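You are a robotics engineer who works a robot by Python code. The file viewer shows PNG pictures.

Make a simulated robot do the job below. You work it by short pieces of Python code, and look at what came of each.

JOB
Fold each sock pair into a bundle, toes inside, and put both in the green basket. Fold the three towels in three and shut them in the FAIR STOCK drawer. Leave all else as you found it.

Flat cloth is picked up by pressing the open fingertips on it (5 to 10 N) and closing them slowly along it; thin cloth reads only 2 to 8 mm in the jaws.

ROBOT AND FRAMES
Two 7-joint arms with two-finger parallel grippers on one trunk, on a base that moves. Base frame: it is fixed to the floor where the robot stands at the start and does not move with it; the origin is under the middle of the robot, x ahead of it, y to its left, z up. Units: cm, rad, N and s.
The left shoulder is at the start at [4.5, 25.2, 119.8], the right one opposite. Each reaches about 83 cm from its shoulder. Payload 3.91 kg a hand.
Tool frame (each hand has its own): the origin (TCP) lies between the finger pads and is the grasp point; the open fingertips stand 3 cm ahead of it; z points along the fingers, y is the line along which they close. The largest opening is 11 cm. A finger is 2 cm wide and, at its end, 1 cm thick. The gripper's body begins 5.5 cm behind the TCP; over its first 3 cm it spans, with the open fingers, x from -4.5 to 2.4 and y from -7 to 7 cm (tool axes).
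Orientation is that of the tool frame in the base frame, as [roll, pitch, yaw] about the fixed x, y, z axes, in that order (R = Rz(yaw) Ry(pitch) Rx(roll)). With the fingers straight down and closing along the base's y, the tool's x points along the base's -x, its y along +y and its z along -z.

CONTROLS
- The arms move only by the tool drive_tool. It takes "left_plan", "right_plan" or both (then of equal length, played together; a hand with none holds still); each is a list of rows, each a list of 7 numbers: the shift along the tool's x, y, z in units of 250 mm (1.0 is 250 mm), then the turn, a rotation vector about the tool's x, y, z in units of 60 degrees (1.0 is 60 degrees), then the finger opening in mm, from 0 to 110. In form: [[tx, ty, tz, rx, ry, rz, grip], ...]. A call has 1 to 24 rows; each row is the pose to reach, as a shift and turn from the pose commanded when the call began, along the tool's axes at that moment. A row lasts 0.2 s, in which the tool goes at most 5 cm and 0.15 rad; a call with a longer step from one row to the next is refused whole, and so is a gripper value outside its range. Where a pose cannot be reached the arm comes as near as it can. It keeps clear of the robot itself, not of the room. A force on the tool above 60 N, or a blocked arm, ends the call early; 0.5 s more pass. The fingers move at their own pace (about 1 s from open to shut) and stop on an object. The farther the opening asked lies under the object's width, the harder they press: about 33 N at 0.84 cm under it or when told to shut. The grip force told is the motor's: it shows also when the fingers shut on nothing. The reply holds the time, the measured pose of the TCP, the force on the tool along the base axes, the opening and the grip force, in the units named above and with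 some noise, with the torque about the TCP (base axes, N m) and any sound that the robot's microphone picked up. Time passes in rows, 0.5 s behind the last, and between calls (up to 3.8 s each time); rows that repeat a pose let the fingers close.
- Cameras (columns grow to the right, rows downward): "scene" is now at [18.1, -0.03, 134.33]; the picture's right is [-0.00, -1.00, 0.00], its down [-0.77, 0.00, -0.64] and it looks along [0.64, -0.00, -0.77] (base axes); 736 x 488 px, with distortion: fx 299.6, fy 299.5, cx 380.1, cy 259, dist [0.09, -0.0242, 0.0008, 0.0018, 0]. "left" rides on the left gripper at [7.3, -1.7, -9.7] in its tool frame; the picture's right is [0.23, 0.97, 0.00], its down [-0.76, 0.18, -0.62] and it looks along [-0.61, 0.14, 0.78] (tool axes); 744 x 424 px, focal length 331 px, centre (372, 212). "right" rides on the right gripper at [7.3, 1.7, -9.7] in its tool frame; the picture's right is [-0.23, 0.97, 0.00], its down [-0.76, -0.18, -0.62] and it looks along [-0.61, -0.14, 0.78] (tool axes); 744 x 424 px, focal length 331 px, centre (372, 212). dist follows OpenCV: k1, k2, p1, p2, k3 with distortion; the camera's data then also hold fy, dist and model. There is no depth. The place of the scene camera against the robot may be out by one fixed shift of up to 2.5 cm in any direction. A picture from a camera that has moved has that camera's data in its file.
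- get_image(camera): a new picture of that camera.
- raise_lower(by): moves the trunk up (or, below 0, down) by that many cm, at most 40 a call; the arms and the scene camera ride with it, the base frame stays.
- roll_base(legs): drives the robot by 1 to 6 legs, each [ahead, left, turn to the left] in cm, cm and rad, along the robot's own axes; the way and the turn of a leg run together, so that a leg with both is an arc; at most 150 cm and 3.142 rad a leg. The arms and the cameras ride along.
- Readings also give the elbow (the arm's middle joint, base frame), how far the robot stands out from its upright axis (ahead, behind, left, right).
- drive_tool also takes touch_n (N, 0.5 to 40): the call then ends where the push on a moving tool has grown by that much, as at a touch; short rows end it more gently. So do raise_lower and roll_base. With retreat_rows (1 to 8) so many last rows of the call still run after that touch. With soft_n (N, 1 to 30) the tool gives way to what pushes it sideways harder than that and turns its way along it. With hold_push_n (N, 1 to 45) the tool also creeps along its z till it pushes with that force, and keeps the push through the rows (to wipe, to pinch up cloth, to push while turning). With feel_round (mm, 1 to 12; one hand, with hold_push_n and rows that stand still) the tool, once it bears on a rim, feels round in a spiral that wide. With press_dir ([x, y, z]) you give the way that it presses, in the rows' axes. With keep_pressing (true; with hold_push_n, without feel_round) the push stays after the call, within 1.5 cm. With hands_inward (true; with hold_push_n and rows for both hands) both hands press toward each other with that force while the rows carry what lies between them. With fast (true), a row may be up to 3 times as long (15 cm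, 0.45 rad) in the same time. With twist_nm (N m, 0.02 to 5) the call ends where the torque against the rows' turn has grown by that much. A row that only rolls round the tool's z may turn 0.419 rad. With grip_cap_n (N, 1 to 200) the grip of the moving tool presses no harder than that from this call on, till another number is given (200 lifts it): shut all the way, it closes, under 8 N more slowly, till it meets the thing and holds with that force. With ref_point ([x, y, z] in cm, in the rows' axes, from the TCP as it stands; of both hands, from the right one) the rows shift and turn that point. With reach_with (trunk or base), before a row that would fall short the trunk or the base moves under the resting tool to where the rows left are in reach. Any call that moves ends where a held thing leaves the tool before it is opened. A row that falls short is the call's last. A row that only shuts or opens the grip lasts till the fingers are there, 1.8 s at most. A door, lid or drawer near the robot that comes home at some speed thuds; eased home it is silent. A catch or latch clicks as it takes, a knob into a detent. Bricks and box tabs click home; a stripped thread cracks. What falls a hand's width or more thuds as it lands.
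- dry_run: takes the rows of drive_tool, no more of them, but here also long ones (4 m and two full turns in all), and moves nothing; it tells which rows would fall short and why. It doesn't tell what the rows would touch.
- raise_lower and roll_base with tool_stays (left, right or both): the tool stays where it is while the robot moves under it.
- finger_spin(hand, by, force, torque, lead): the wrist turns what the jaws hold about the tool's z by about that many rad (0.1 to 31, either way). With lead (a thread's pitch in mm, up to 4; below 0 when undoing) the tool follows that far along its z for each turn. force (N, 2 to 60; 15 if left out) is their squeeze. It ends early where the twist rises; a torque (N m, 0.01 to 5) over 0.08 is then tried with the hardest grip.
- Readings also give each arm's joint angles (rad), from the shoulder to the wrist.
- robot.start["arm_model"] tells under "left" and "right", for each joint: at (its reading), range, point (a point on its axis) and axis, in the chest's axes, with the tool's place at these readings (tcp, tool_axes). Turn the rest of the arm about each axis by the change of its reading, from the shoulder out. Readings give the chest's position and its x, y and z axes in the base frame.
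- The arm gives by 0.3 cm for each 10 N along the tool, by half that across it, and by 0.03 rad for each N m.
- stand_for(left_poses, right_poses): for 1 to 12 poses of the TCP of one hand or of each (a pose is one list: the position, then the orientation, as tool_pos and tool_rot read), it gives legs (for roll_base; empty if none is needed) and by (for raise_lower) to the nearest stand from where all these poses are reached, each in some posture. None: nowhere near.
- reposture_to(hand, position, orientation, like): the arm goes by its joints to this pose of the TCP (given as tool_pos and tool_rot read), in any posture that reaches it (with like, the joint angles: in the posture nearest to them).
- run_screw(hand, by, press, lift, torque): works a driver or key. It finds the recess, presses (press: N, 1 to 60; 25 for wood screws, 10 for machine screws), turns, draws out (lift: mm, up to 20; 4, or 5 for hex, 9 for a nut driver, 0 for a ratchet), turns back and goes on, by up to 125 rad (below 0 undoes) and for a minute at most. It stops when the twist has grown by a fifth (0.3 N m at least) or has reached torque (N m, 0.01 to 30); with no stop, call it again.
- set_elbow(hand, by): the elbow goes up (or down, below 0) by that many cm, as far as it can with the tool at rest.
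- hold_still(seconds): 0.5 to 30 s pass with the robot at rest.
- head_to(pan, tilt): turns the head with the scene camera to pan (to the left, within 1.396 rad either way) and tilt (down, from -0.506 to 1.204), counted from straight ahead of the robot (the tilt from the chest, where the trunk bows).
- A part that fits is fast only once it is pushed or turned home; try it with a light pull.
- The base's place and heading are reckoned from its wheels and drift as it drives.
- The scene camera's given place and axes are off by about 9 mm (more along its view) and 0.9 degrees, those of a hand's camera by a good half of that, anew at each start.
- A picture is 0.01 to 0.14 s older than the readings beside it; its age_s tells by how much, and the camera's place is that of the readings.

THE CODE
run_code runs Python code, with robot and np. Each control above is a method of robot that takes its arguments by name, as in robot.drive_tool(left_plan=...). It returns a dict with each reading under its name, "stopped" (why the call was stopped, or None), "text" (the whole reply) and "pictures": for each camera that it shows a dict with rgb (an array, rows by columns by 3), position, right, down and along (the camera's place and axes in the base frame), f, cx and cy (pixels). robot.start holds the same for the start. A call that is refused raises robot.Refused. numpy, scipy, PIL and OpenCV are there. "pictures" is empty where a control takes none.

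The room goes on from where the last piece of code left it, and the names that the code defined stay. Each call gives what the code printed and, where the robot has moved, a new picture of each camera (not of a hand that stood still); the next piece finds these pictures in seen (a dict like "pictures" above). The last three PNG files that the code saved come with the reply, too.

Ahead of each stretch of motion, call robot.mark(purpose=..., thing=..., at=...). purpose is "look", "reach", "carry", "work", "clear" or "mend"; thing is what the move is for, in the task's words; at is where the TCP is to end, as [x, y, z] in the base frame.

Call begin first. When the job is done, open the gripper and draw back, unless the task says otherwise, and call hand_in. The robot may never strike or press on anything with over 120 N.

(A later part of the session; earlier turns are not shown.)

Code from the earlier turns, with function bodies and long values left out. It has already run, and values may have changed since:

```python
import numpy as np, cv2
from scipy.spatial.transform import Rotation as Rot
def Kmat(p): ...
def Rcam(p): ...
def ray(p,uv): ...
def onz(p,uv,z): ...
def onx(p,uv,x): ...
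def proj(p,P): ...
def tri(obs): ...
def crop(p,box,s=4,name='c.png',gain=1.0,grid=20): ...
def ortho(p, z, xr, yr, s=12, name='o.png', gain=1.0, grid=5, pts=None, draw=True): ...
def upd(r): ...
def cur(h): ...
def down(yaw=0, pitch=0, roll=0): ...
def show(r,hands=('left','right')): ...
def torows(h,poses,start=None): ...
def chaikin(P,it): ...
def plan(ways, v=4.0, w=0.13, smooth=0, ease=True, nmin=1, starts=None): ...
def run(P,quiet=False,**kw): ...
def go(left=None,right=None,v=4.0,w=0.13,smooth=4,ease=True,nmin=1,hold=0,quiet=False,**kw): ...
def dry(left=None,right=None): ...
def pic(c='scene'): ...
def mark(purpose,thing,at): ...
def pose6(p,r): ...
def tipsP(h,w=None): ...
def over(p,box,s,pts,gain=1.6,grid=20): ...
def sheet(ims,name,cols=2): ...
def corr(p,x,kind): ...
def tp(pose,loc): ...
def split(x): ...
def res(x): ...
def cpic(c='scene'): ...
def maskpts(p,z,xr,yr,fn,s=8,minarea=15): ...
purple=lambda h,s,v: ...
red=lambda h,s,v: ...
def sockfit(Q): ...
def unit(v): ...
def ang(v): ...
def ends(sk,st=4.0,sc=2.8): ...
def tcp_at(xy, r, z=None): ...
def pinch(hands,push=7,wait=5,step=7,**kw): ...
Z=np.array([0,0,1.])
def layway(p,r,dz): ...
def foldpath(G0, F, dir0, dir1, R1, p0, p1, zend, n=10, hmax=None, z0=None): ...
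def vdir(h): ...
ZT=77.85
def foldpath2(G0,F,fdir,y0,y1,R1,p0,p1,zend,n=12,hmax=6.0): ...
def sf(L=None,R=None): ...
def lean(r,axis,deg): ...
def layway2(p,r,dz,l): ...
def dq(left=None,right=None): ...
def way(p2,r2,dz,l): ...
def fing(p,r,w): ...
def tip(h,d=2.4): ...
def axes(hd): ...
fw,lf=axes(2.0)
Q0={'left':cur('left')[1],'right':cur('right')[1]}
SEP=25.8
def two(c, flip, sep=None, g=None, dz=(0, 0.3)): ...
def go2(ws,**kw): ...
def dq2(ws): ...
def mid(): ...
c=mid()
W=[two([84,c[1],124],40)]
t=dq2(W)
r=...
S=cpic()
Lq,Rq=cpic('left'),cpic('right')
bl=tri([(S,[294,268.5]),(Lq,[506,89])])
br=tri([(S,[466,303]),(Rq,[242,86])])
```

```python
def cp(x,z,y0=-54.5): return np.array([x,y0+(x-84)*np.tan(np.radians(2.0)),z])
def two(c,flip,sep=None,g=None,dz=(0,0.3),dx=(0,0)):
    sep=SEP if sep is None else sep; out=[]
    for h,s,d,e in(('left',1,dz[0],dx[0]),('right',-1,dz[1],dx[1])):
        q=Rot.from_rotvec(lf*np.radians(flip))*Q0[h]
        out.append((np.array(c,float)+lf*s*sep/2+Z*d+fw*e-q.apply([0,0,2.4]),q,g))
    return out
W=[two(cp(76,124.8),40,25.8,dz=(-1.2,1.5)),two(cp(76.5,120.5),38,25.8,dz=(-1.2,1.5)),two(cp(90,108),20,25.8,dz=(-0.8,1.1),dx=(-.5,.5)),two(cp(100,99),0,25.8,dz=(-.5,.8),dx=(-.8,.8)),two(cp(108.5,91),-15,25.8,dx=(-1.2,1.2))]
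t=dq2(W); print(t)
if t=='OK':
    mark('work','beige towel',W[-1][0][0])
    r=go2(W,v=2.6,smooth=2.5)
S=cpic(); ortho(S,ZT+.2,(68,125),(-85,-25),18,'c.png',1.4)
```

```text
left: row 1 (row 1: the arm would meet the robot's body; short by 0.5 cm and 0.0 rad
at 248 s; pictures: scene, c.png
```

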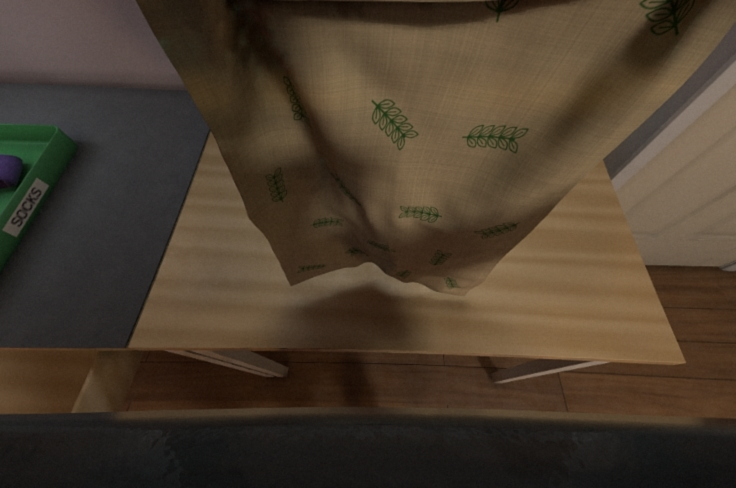

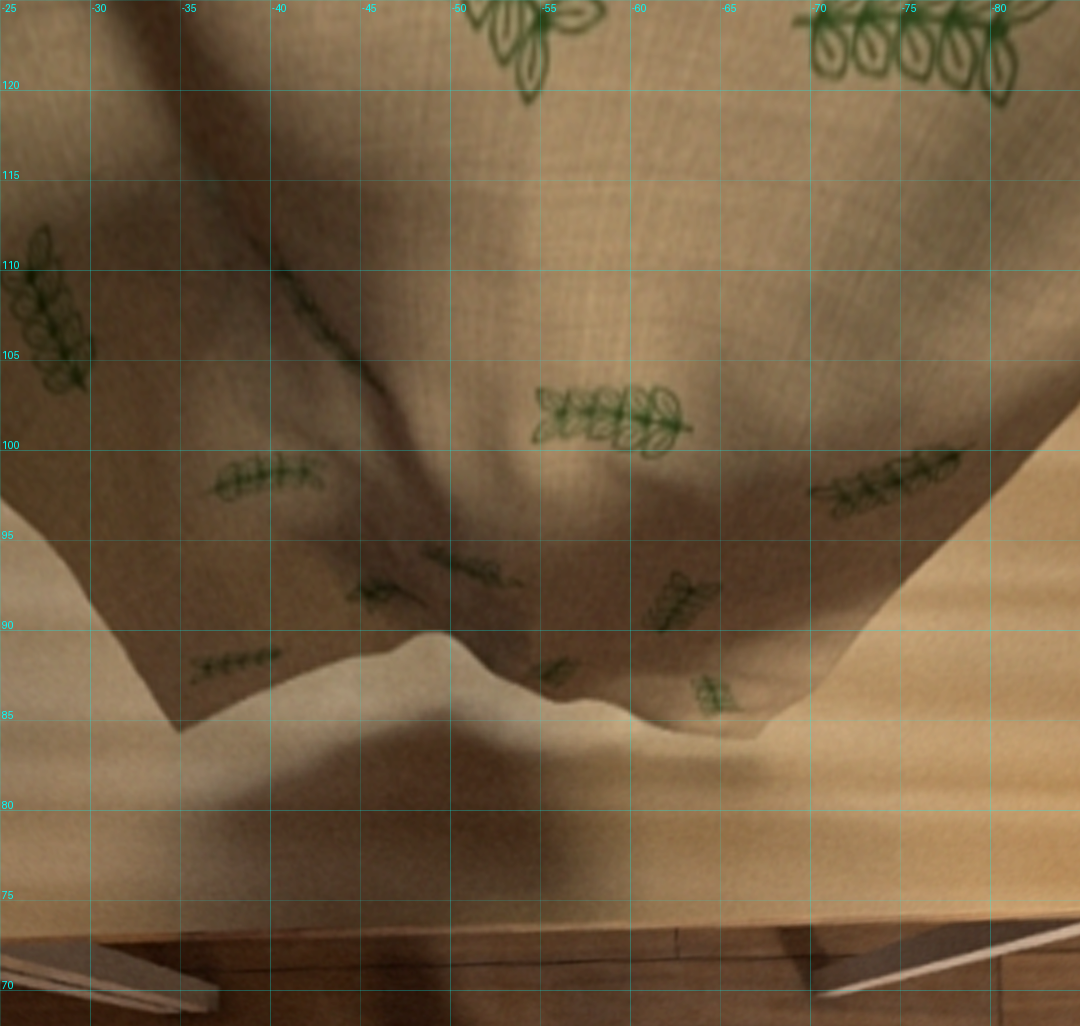

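```python
W[0]=two(cp(77.2,124.6),43,25.8,dz=(-1.2,1.5)); W[1]=two(cp(77.4,120.3),40,25.8,dz=(-1.2,1.5))
t=dq2(W); print(t)
if t=='OK':
    mark('work','beige towel',W[-1][0][0])
    r=go2(W,v=2.6,smooth=2.5)
S=cpic(); ortho(S,ZT+.2,(68,125),(-85,-25),18,'c.png',1.4)
```

```text
OK
t 253.0 stopped: None base [47.91, -51.72, 0.034] chest [50.38, -51.67, 120.75]
  left [105.32, -40.04, 92.66] z [ 0.62 -0.26 -0.74] y [0.52 0.84 0.14] F [0.3, -0.9, -0.1] w 0.28 g 32.8 elb [77.81, -8.71, 110.17]
  right [109.1, -67.27, 93.19] z [ 0.45  0.31 -0.84] y [-0.77  0.61 -0.19] F [0.2, 1.0, 0.7] w 0.2 g 33.7 elb [80.9, -95.39, 117.6]
  | left joints allow a turn about the tool's z of: [4.712, -3.491] | right joints allow a turn about the tool's z of: [2.967, -3.316]
at 253 s; pictures: scene, right, left, c.png
```

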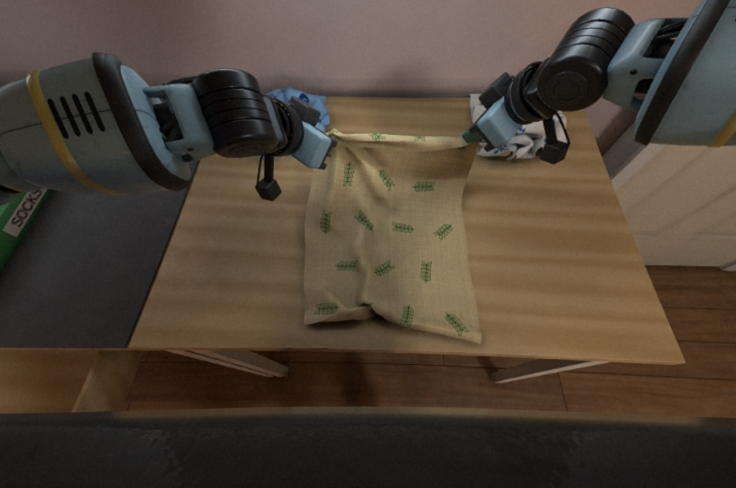

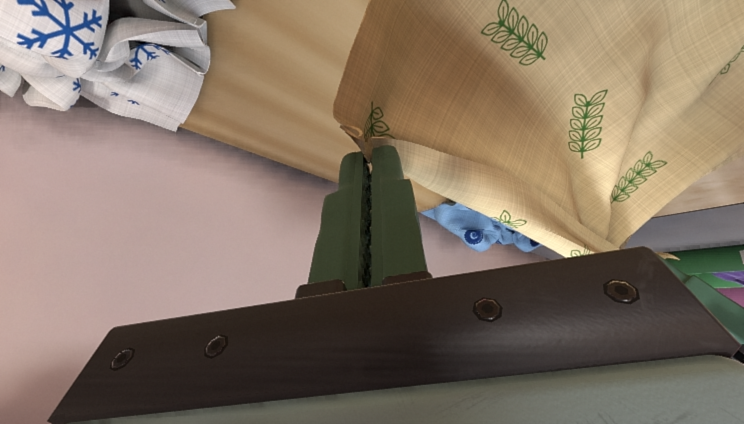

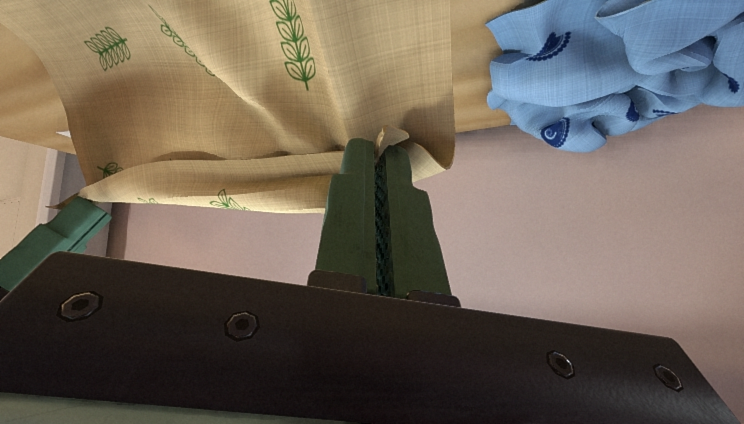

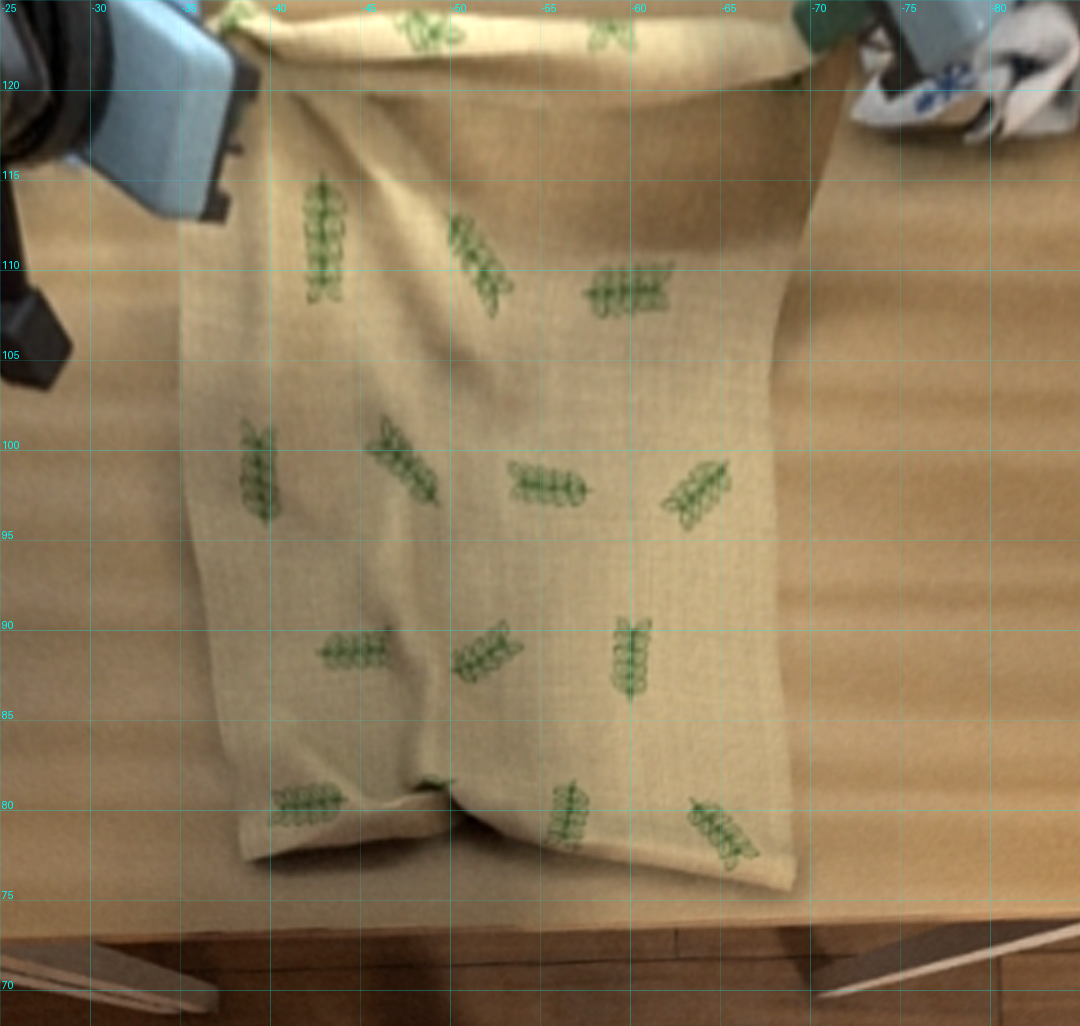

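```python
W=[two(cp(113.5,88.5,-54.0),-15,25.9,dx=(-1.2,1.4))]
t=dq2(W); print(t)
if t=='OK':
    mark('work','beige towel',W[-1][0][0])
    r=go2(W,v=1.5)
S=cpic(); ortho(S,ZT+.2,(68,125),(-85,-25),18,'c.png',1.4); crop(S,(290,260,500,360),7,'c2.png',1.5)
```

```text
OK
t 254.8 stopped: None base [47.91, -51.72, 0.034] chest [50.37, -51.68, 120.76]
  left [110.32, -39.48, 90.22] z [ 0.63 -0.26 -0.73] y [0.52 0.84 0.15] F [0.1, -0.5, -0.2] w 0.28 g 33.0 elb [78.91, -11.09, 109.38]
  right [114.27, -66.58, 90.84] z [ 0.46  0.3  -0.84] y [-0.77  0.61 -0.2 ] F [-0.3, 0.1, 1.0] w 0.2 g 32.9 elb [83.0, -91.41, 115.6]
  | left joints allow a turn about the tool's z of: [4.712, -3.491] | right joints allow a turn about the tool's z of: [3.142, -2.967]
at 255 s; pictures: scene, right, left, c.png, c2.png
```

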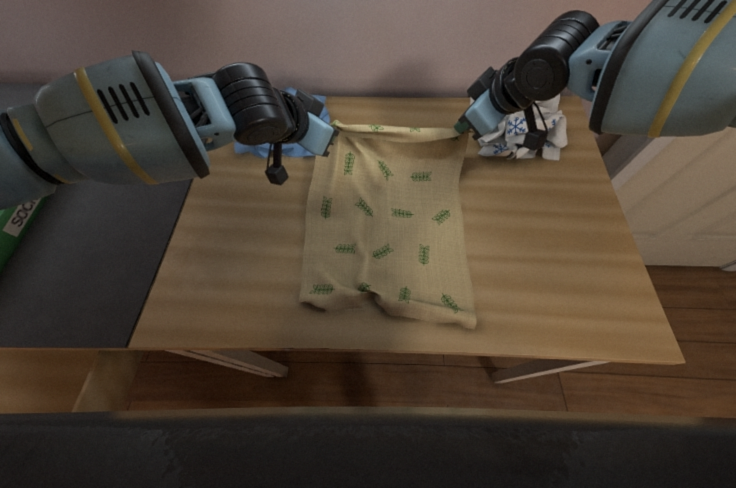

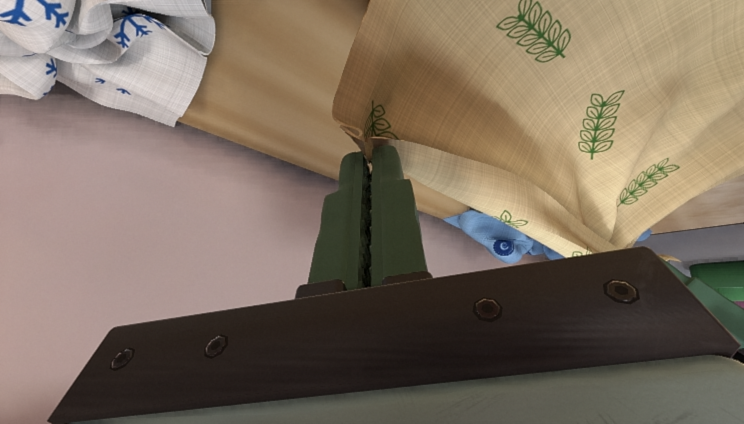

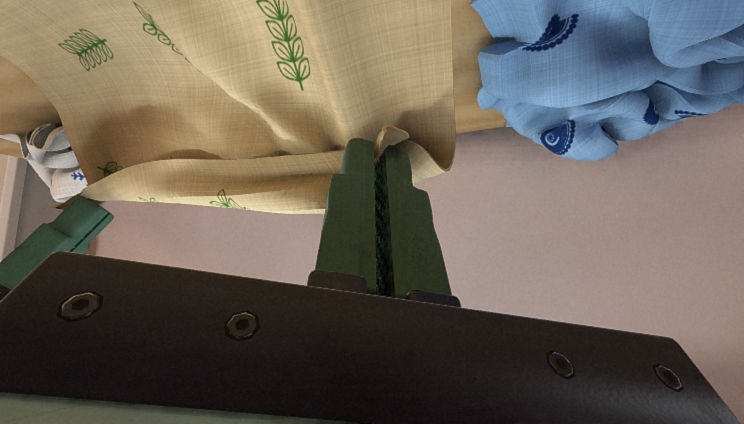

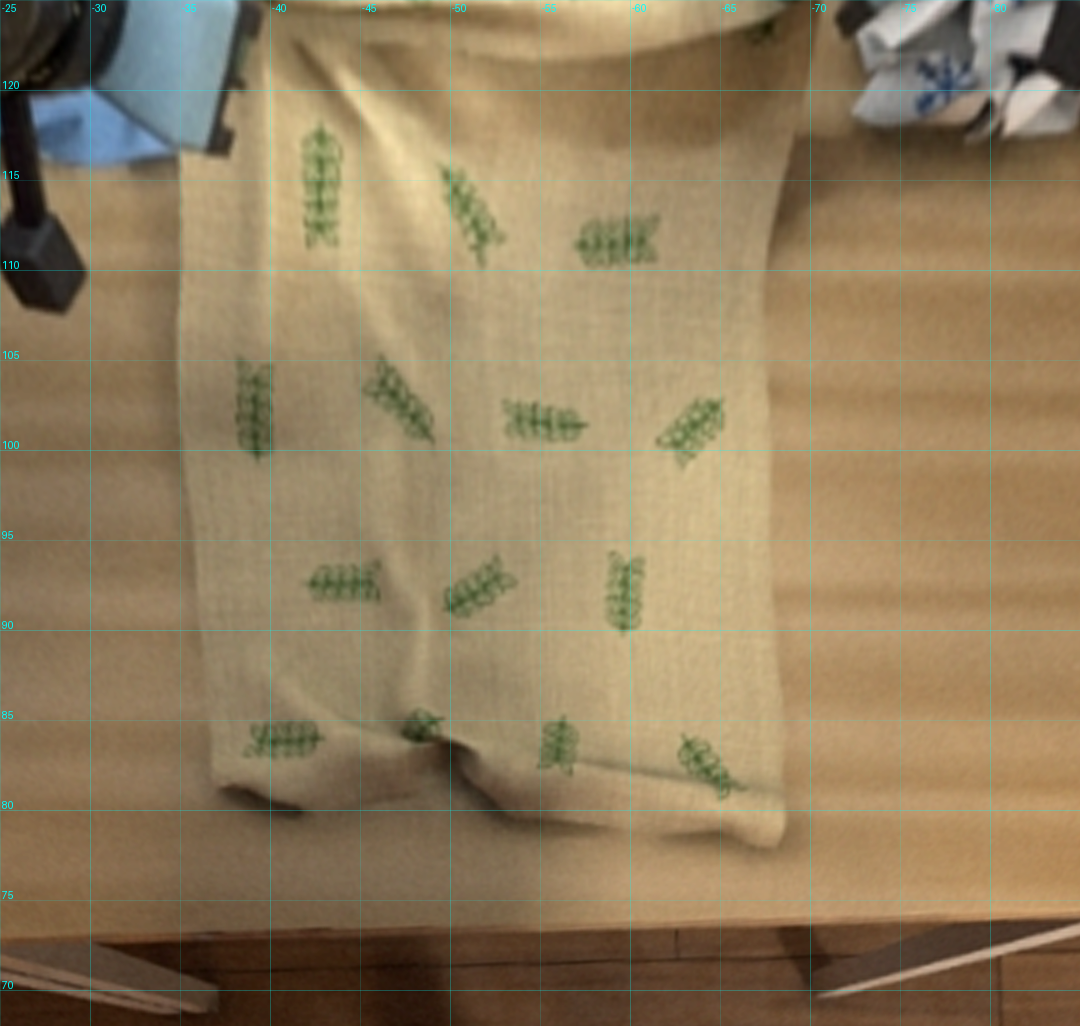

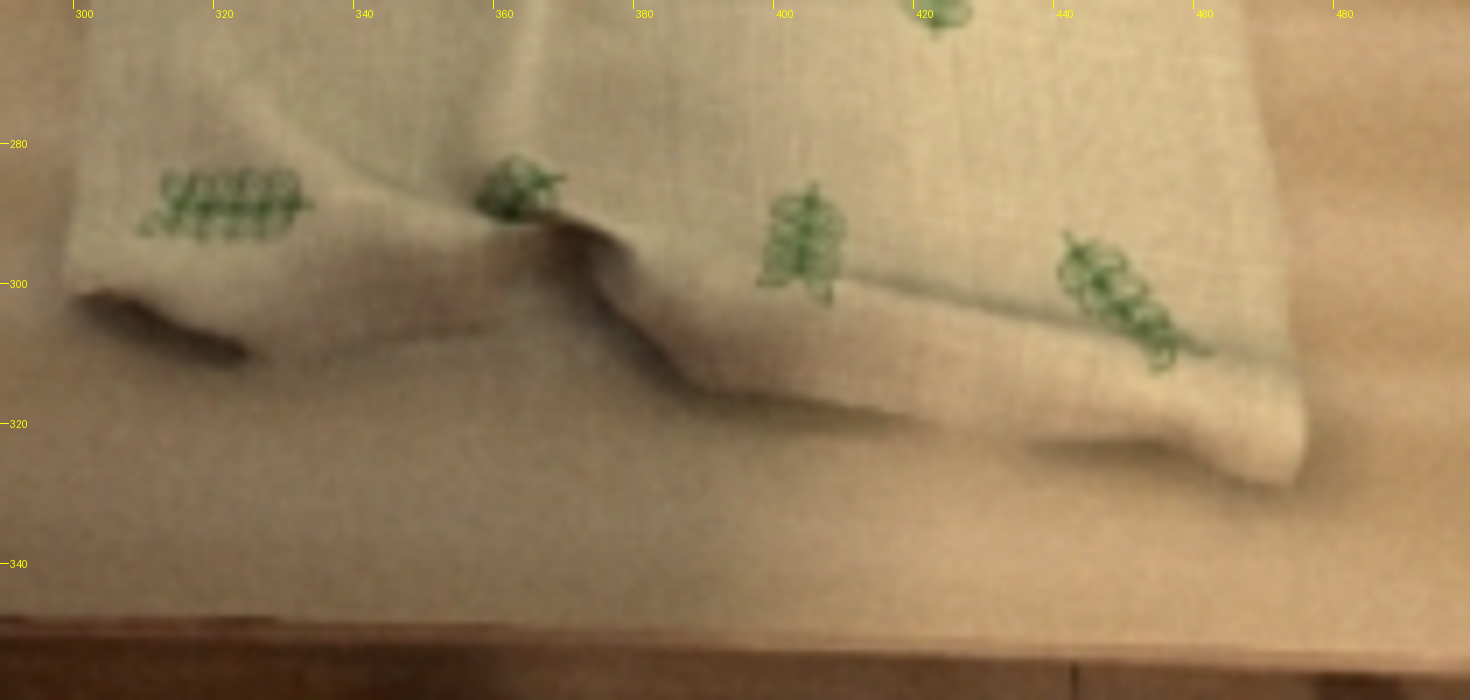

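```python
W=[two(cp(119,88,-55.5),-22,25.9,dx=(-1.2,1.2))]
t=dq2(W); print(t)
if t=='OK':
    mark('work','beige towel',W[-1][0][0])
    r=go2(W,v=1.5)
S=cpic(); ortho(S,ZT+.2,(72,129),(-85,-25),18,'c.png',1.4); crop(S,(290,240,500,340),7,'c2.png',1.5)
```

```text
OK
t 256.4 stopped: None base [47.91, -51.72, 0.034] chest [50.36, -51.67, 120.78]
  left [115.63, -40.74, 89.56] z [ 0.71 -0.27 -0.65] y [0.51 0.84 0.21] F [0.0, -0.7, -0.3] w 0.28 g 32.9 elb [80.4, -14.8, 108.7]
  right [119.22, -67.9, 90.17] z [ 0.56  0.3  -0.77] y [-0.73  0.61 -0.29] F [-0.1, 0.6, 0.9] w 0.2 g 33.2 elb [83.58, -89.29, 113.89]
  | left joints allow a turn about the tool's z of: [4.712, -3.665] | right joints allow a turn about the tool's z of: [3.316, -2.793]
at 257 s; pictures: scene, right, left, c.png, c2.png
```

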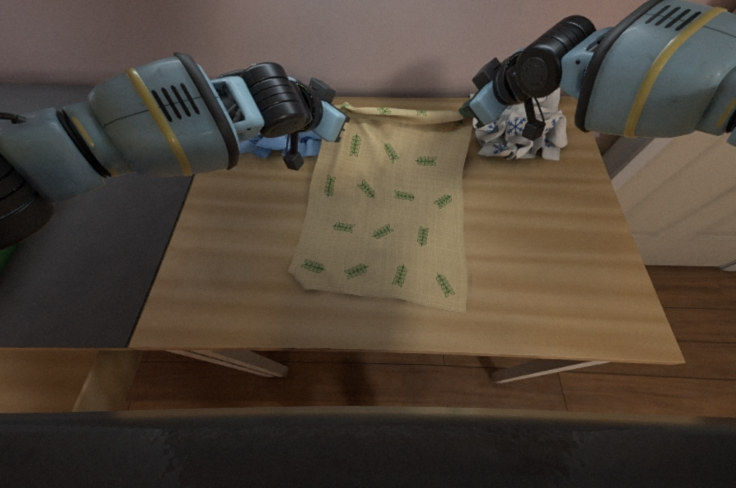

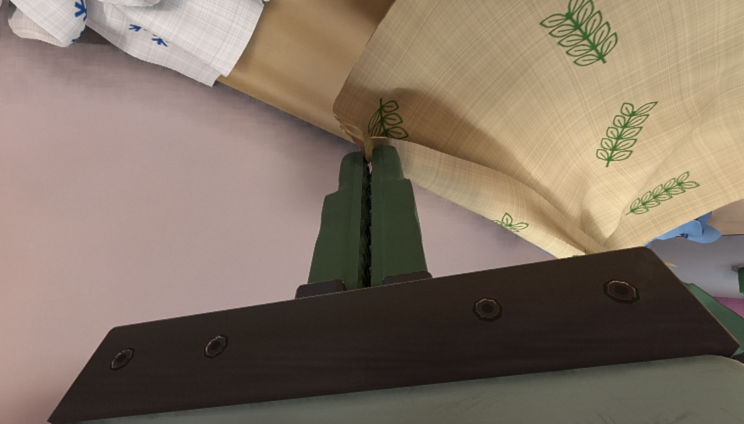

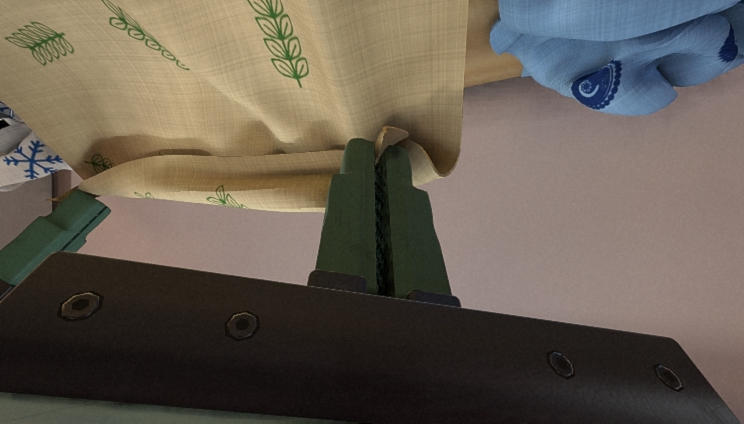

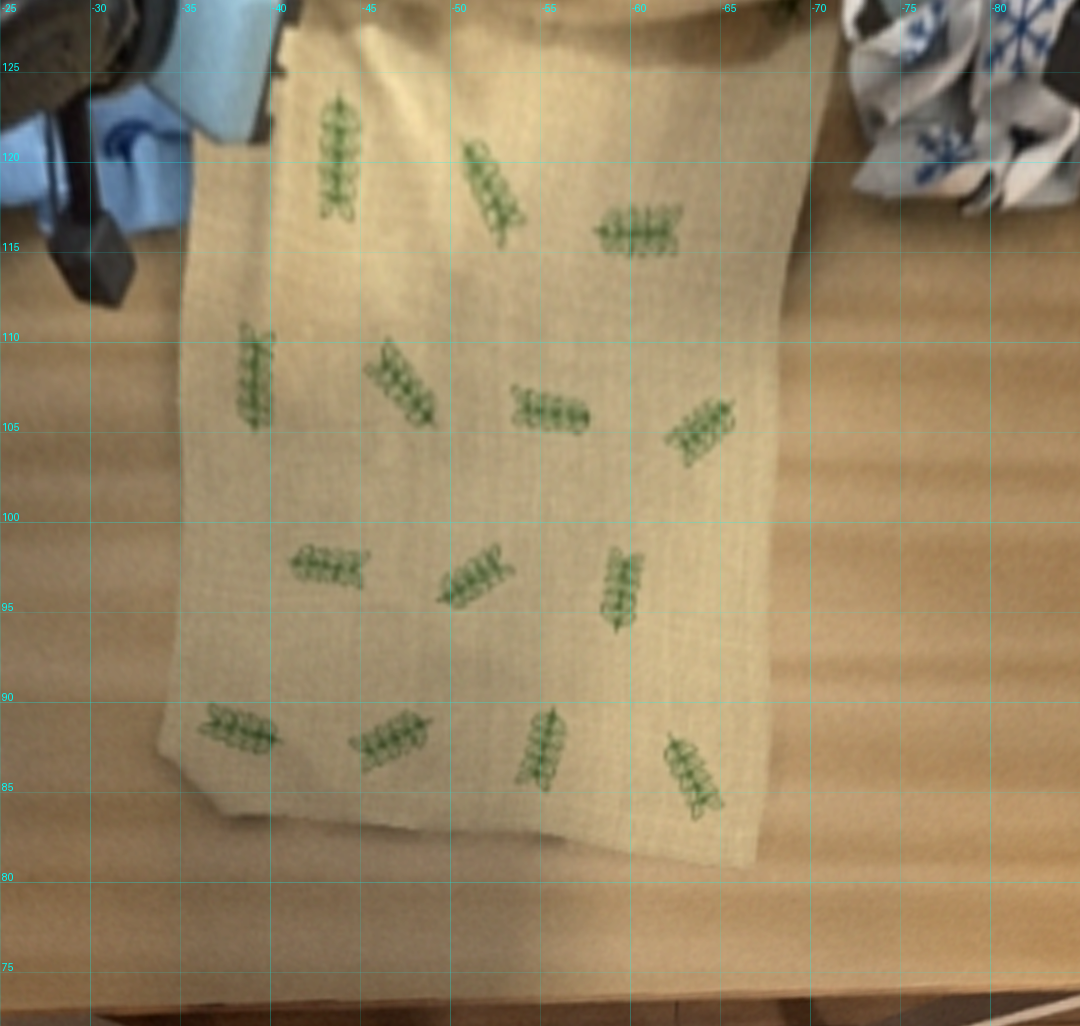

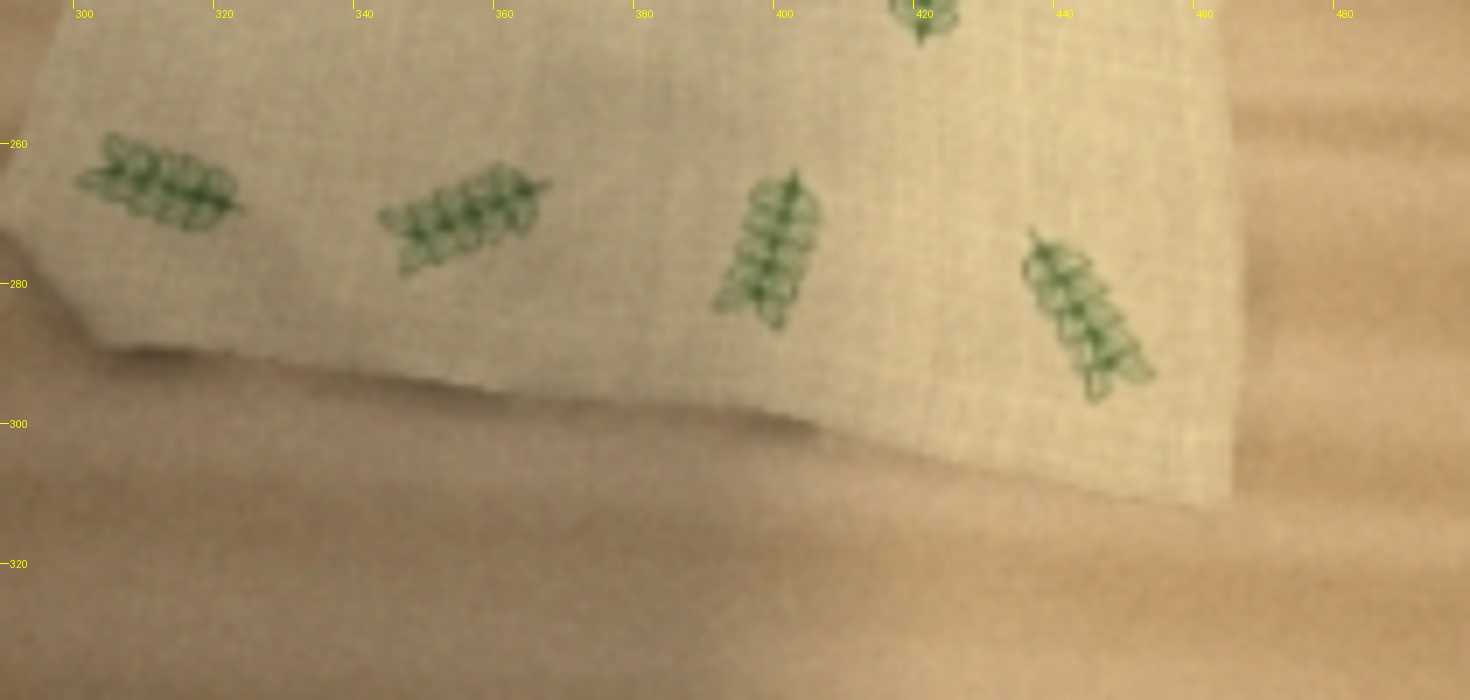

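```python
W=[two([116.3,-53.3,91],-12,25.8,dx=(0,0)),two([109,-52.2,85.3],-5,25.8,dx=(1.2,-1.2)),two([102.2,-51.6,79.6],0,25.8,dx=(1.9,-1.9))]
t=dq2(W); print(t)
if t=='OK':
    mark('work','beige towel',W[-1][0][0])
    r=go2(W,v=1.8,smooth=2)
S=cpic(); ortho(S,ZT+.4,(72,129),(-85,-25),18,'c.png',1.4)
```

```text
OK
t 260.0 stopped: None base [47.92, -51.72, 0.034] chest [50.38, -51.68, 120.75]
  left [102.61, -37.95, 81.74] z [ 0.41 -0.28 -0.87] y [ 0.55  0.84 -0.  ] F [-0.3, -2.8, 0.0] w 0.28 g 33.0 elb [77.0, -9.22, 107.51]
  right [100.22, -65.24, 82.16] z [ 0.23  0.3  -0.92] y [-0.79  0.62  0.01] F [0.8, 2.7, 1.2] w 0.2 g 32.9 elb [80.8, -94.4, 113.11]
  | left joints allow a turn about the tool's z of: [4.363, -3.491] | right joints allow a turn about the tool's z of: [2.967, -3.316]
at 260 s; pictures: scene, right, left, c.png
```

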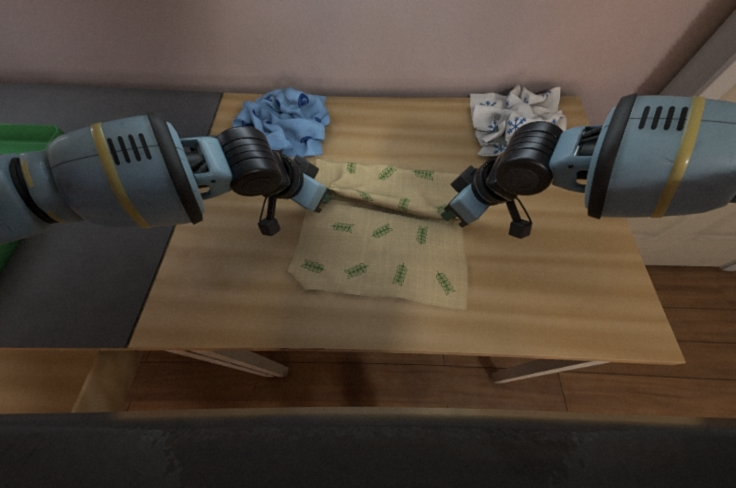

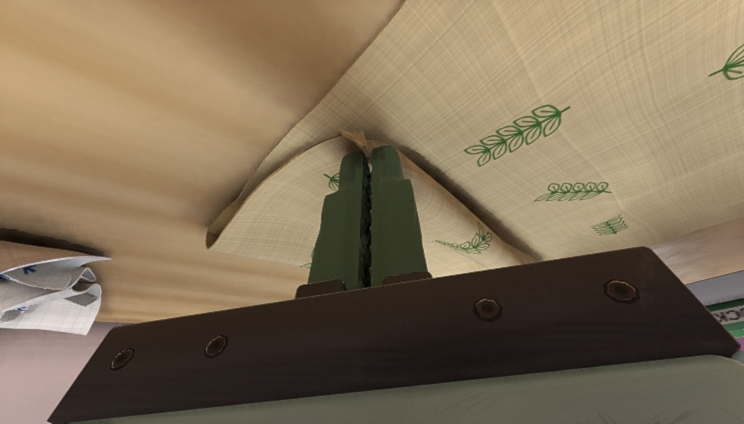

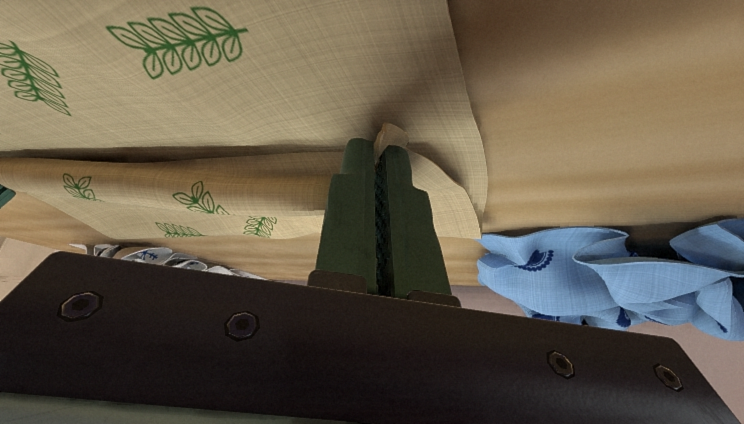

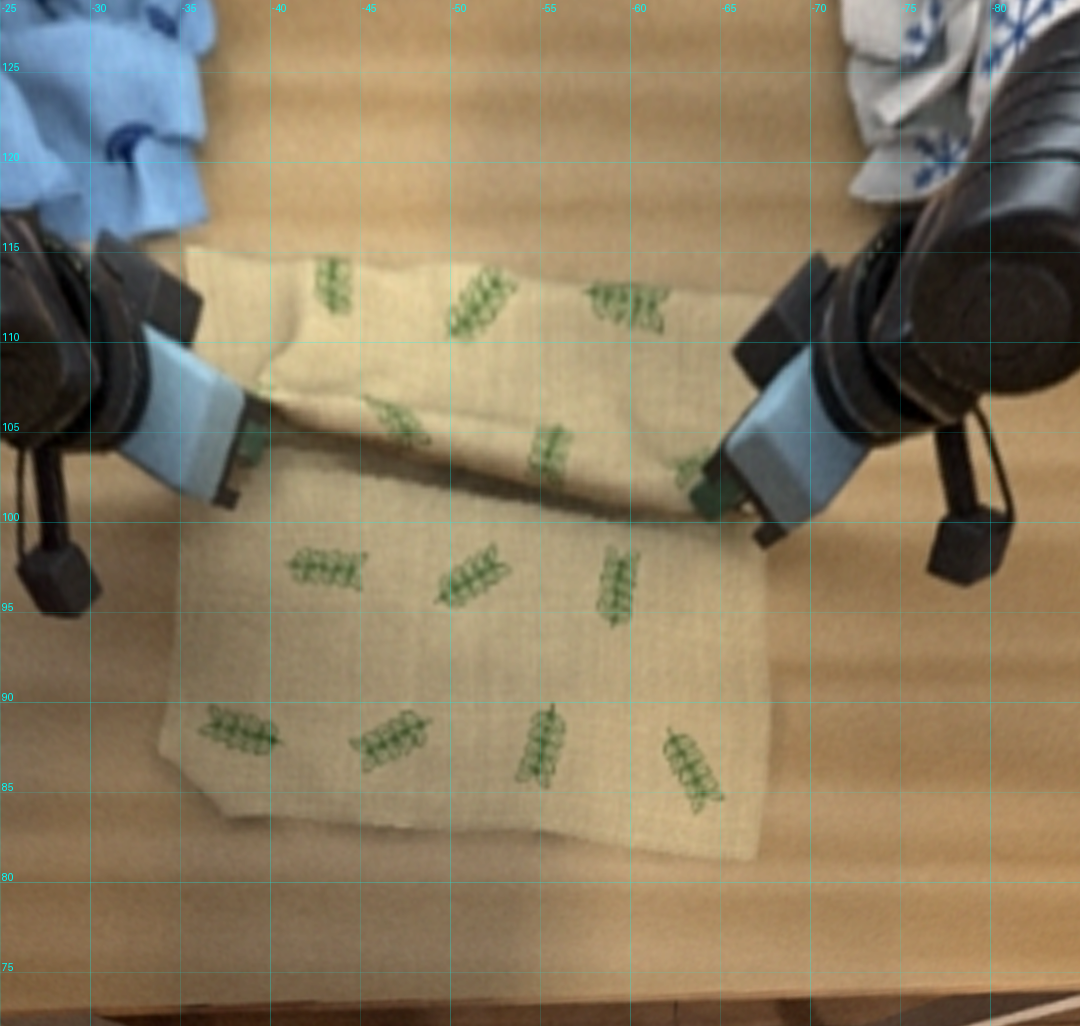

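```python
W=[two([100.6,-51.5,80.0],0,25.6,dx=(1.7,-1.7)),two([99.2,-51.5,79.2],0,25.6,dx=(1.7,-1.7))]
r=go2(W,v=1.0,smooth=1)
S=cpic(); ortho(S,ZT+.4,(72,129),(-85,-25),18,'c.png',1.4)
```

```text
t 261.6 stopped: None base [47.92, -51.72, 0.034] chest [50.39, -51.68, 120.74]
  left [99.54, -38.01, 81.3] z [ 0.42 -0.27 -0.87] y [0.54 0.84 0.  ] F [0.1, -1.7, 0.5] w 0.28 g 33.6 elb [75.81, -8.0, 106.8]
  right [97.44, -65.04, 81.8] z [ 0.22  0.3  -0.93] y [-0.79  0.61  0.01] F [0.3, 2.0, 2.1] w 0.2 g 33.3 elb [80.1, -95.31, 112.78]
  | left joints allow a turn about the tool's z of: [4.538, -3.491] | right joints allow a turn about the tool's z of: [3.84, -3.665]
at 262 s; pictures: scene, right, left, c.png
```

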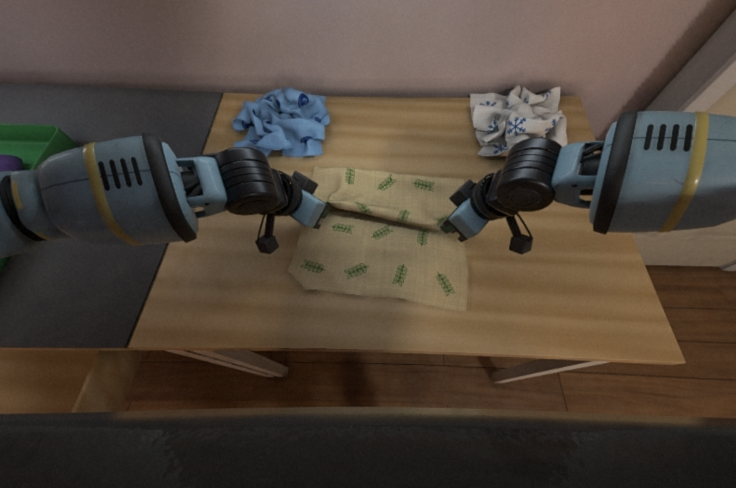

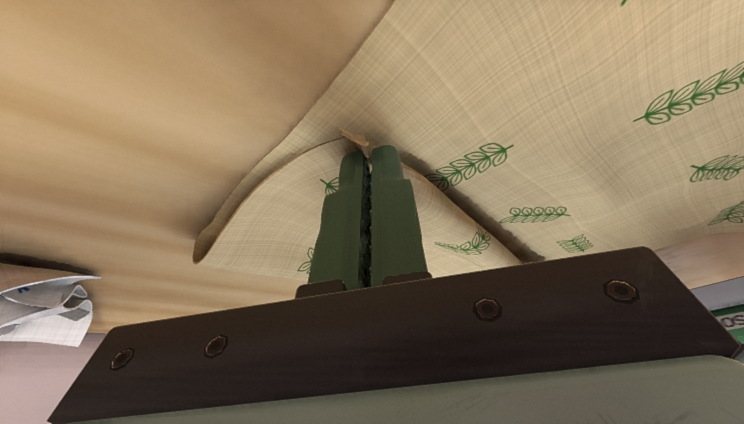

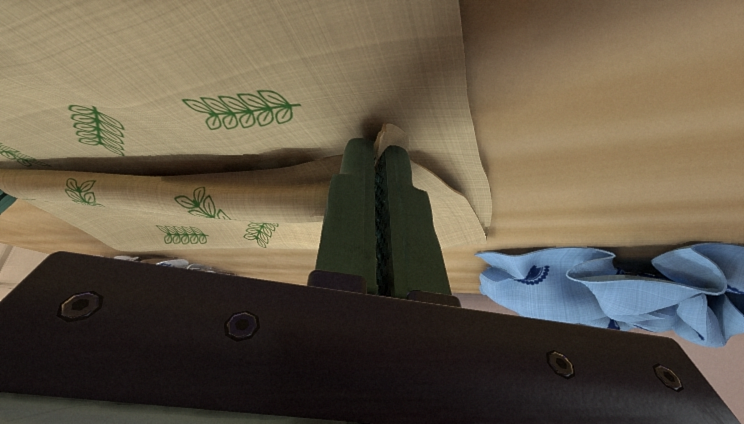

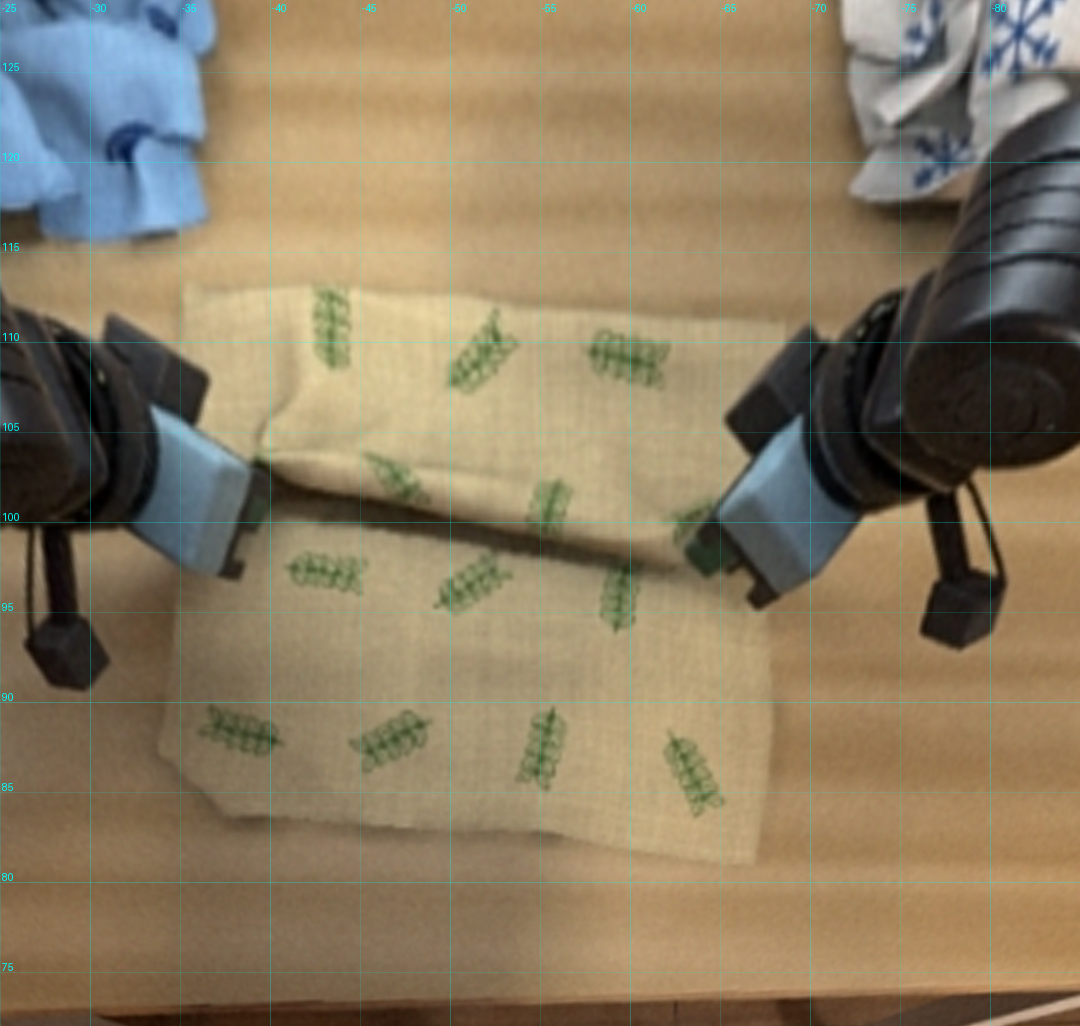

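```python
W=[two([105.5,-51.8,85.0],28,25.3,dx=(1.7,-1.7)),two([102.5,-51.6,82.6],42,25.3,dx=(1.7,-1.7)),two([99.4,-51.5,80.0],52,25.3,dx=(1.7,-1.7),dz=(0,.5))]
t=dq2(W); print(t)
if t=='OK':
    mark('mend','beige towel',W[-1][0][0])
    r=go2(W,v=1.6,smooth=1.5)
S=cpic(); ortho(S,ZT+.4,(72,129),(-85,-25),18,'c.png',1.4)
```

```text
OK
t 264.6 stopped: None base [47.91, -51.72, 0.034] chest [50.37, -51.68, 120.77]
  left [101.67, -38.05, 82.04] z [-0.42 -0.3  -0.85] y [ 0.32  0.83 -0.45] F [0.0, -0.4, 0.2] w 0.28 g 33.1 elb [82.01, -22.6, 107.6]
  right [99.56, -64.84, 82.26] z [-0.6   0.27 -0.76] y [-0.49  0.62  0.61] F [-0.1, 0.1, 0.0] w 0.2 g 32.7 elb [84.5, -80.29, 108.7]
  | left joints allow a turn about the tool's z of: [2.793, -3.142] | right joints allow a turn about the tool's z of: [3.491, -2.618]
at 265 s; pictures: scene, right, left, c.png
```

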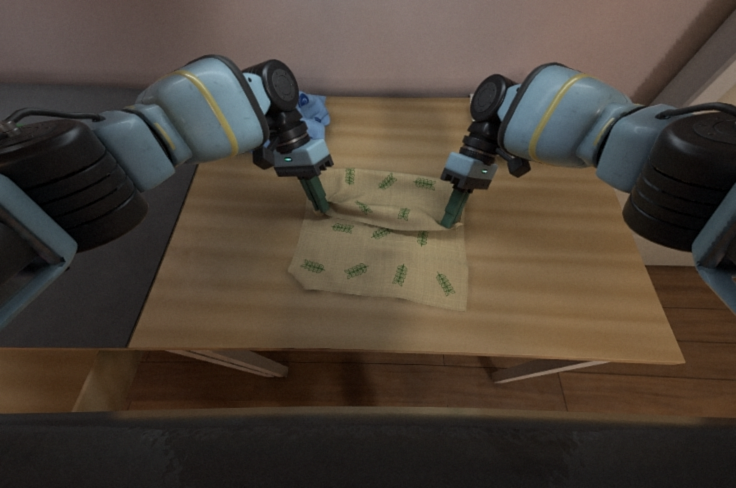

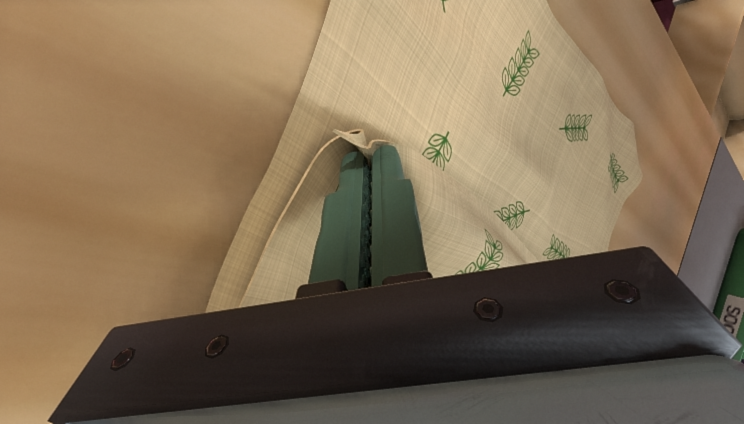

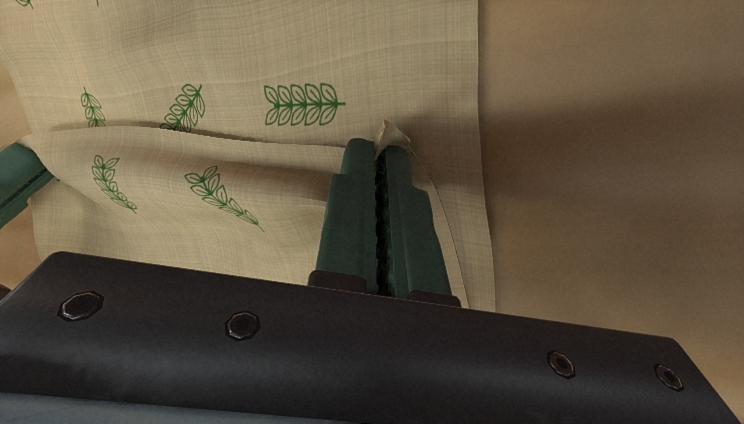

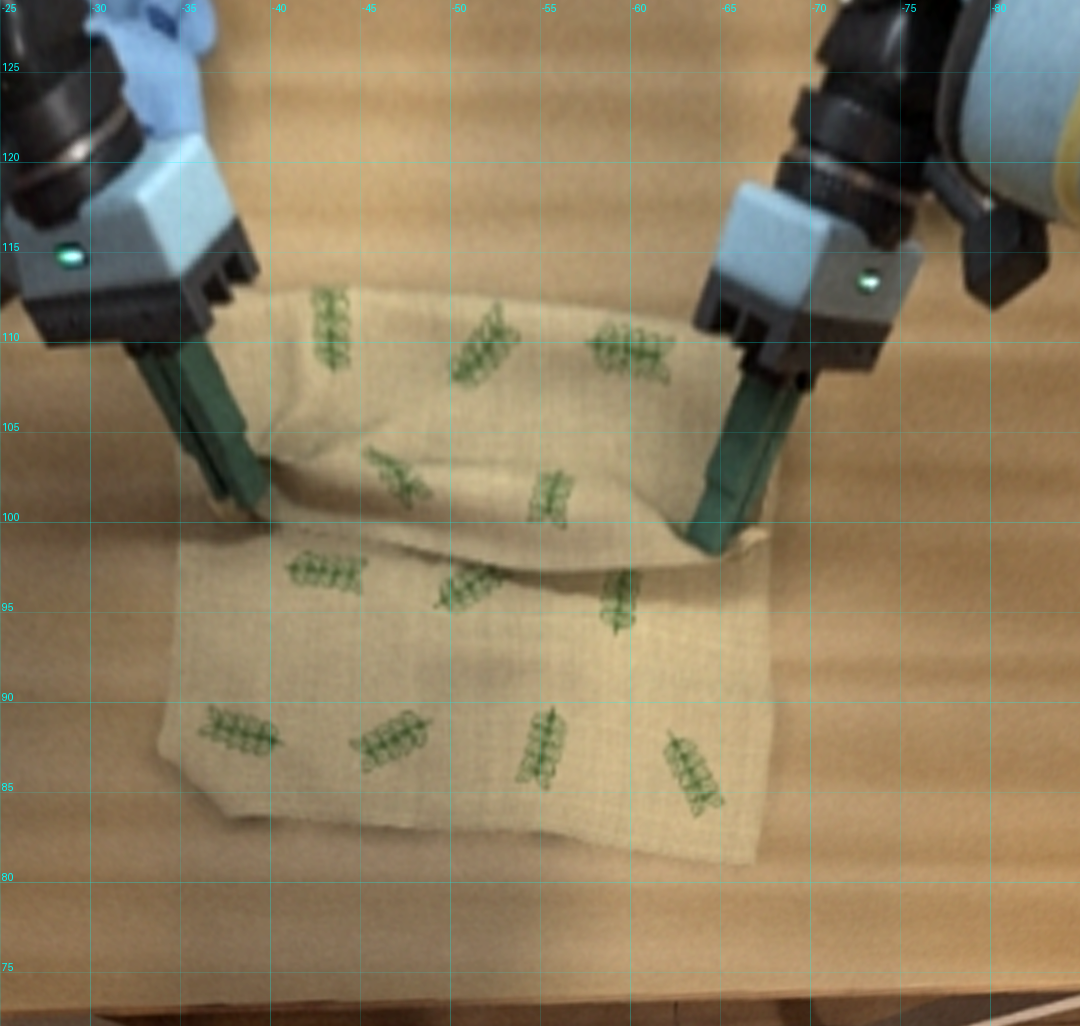

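```python
W=[two([107,-52,86.5],20,25.5,dx=(1.5,-1.5)),two([115.5,-52.6,90.0],-8,25.6,dx=(1.0,-1.0)),two([109,-52,85.5],15,25.5,dx=(1.5,-1.5)),two([104.8,-51.7,82.0],38,25.3,dx=(1.7,-1.7)),two([103.0,-51.6,80.0],48,25.2,dx=(1.7,-1.7),dz=(0,.5))]
t=dq2(W); print(t)
if t=='OK':
    mark('mend','beige towel',W[-1][0][0])
    r=go2(W,v=2.0,smooth=1.0)
S=cpic(); ortho(S,ZT+.4,(72,129),(-85,-25),18,'c.png',1.4)
```

```text
left: row 5 (row 5: the arm is stretched; short by 0.3 cm and 0.017 rad; the last pose is in reach with the trunk moved by -10.0 cm
at 265 s; pictures: scene, c.png
```

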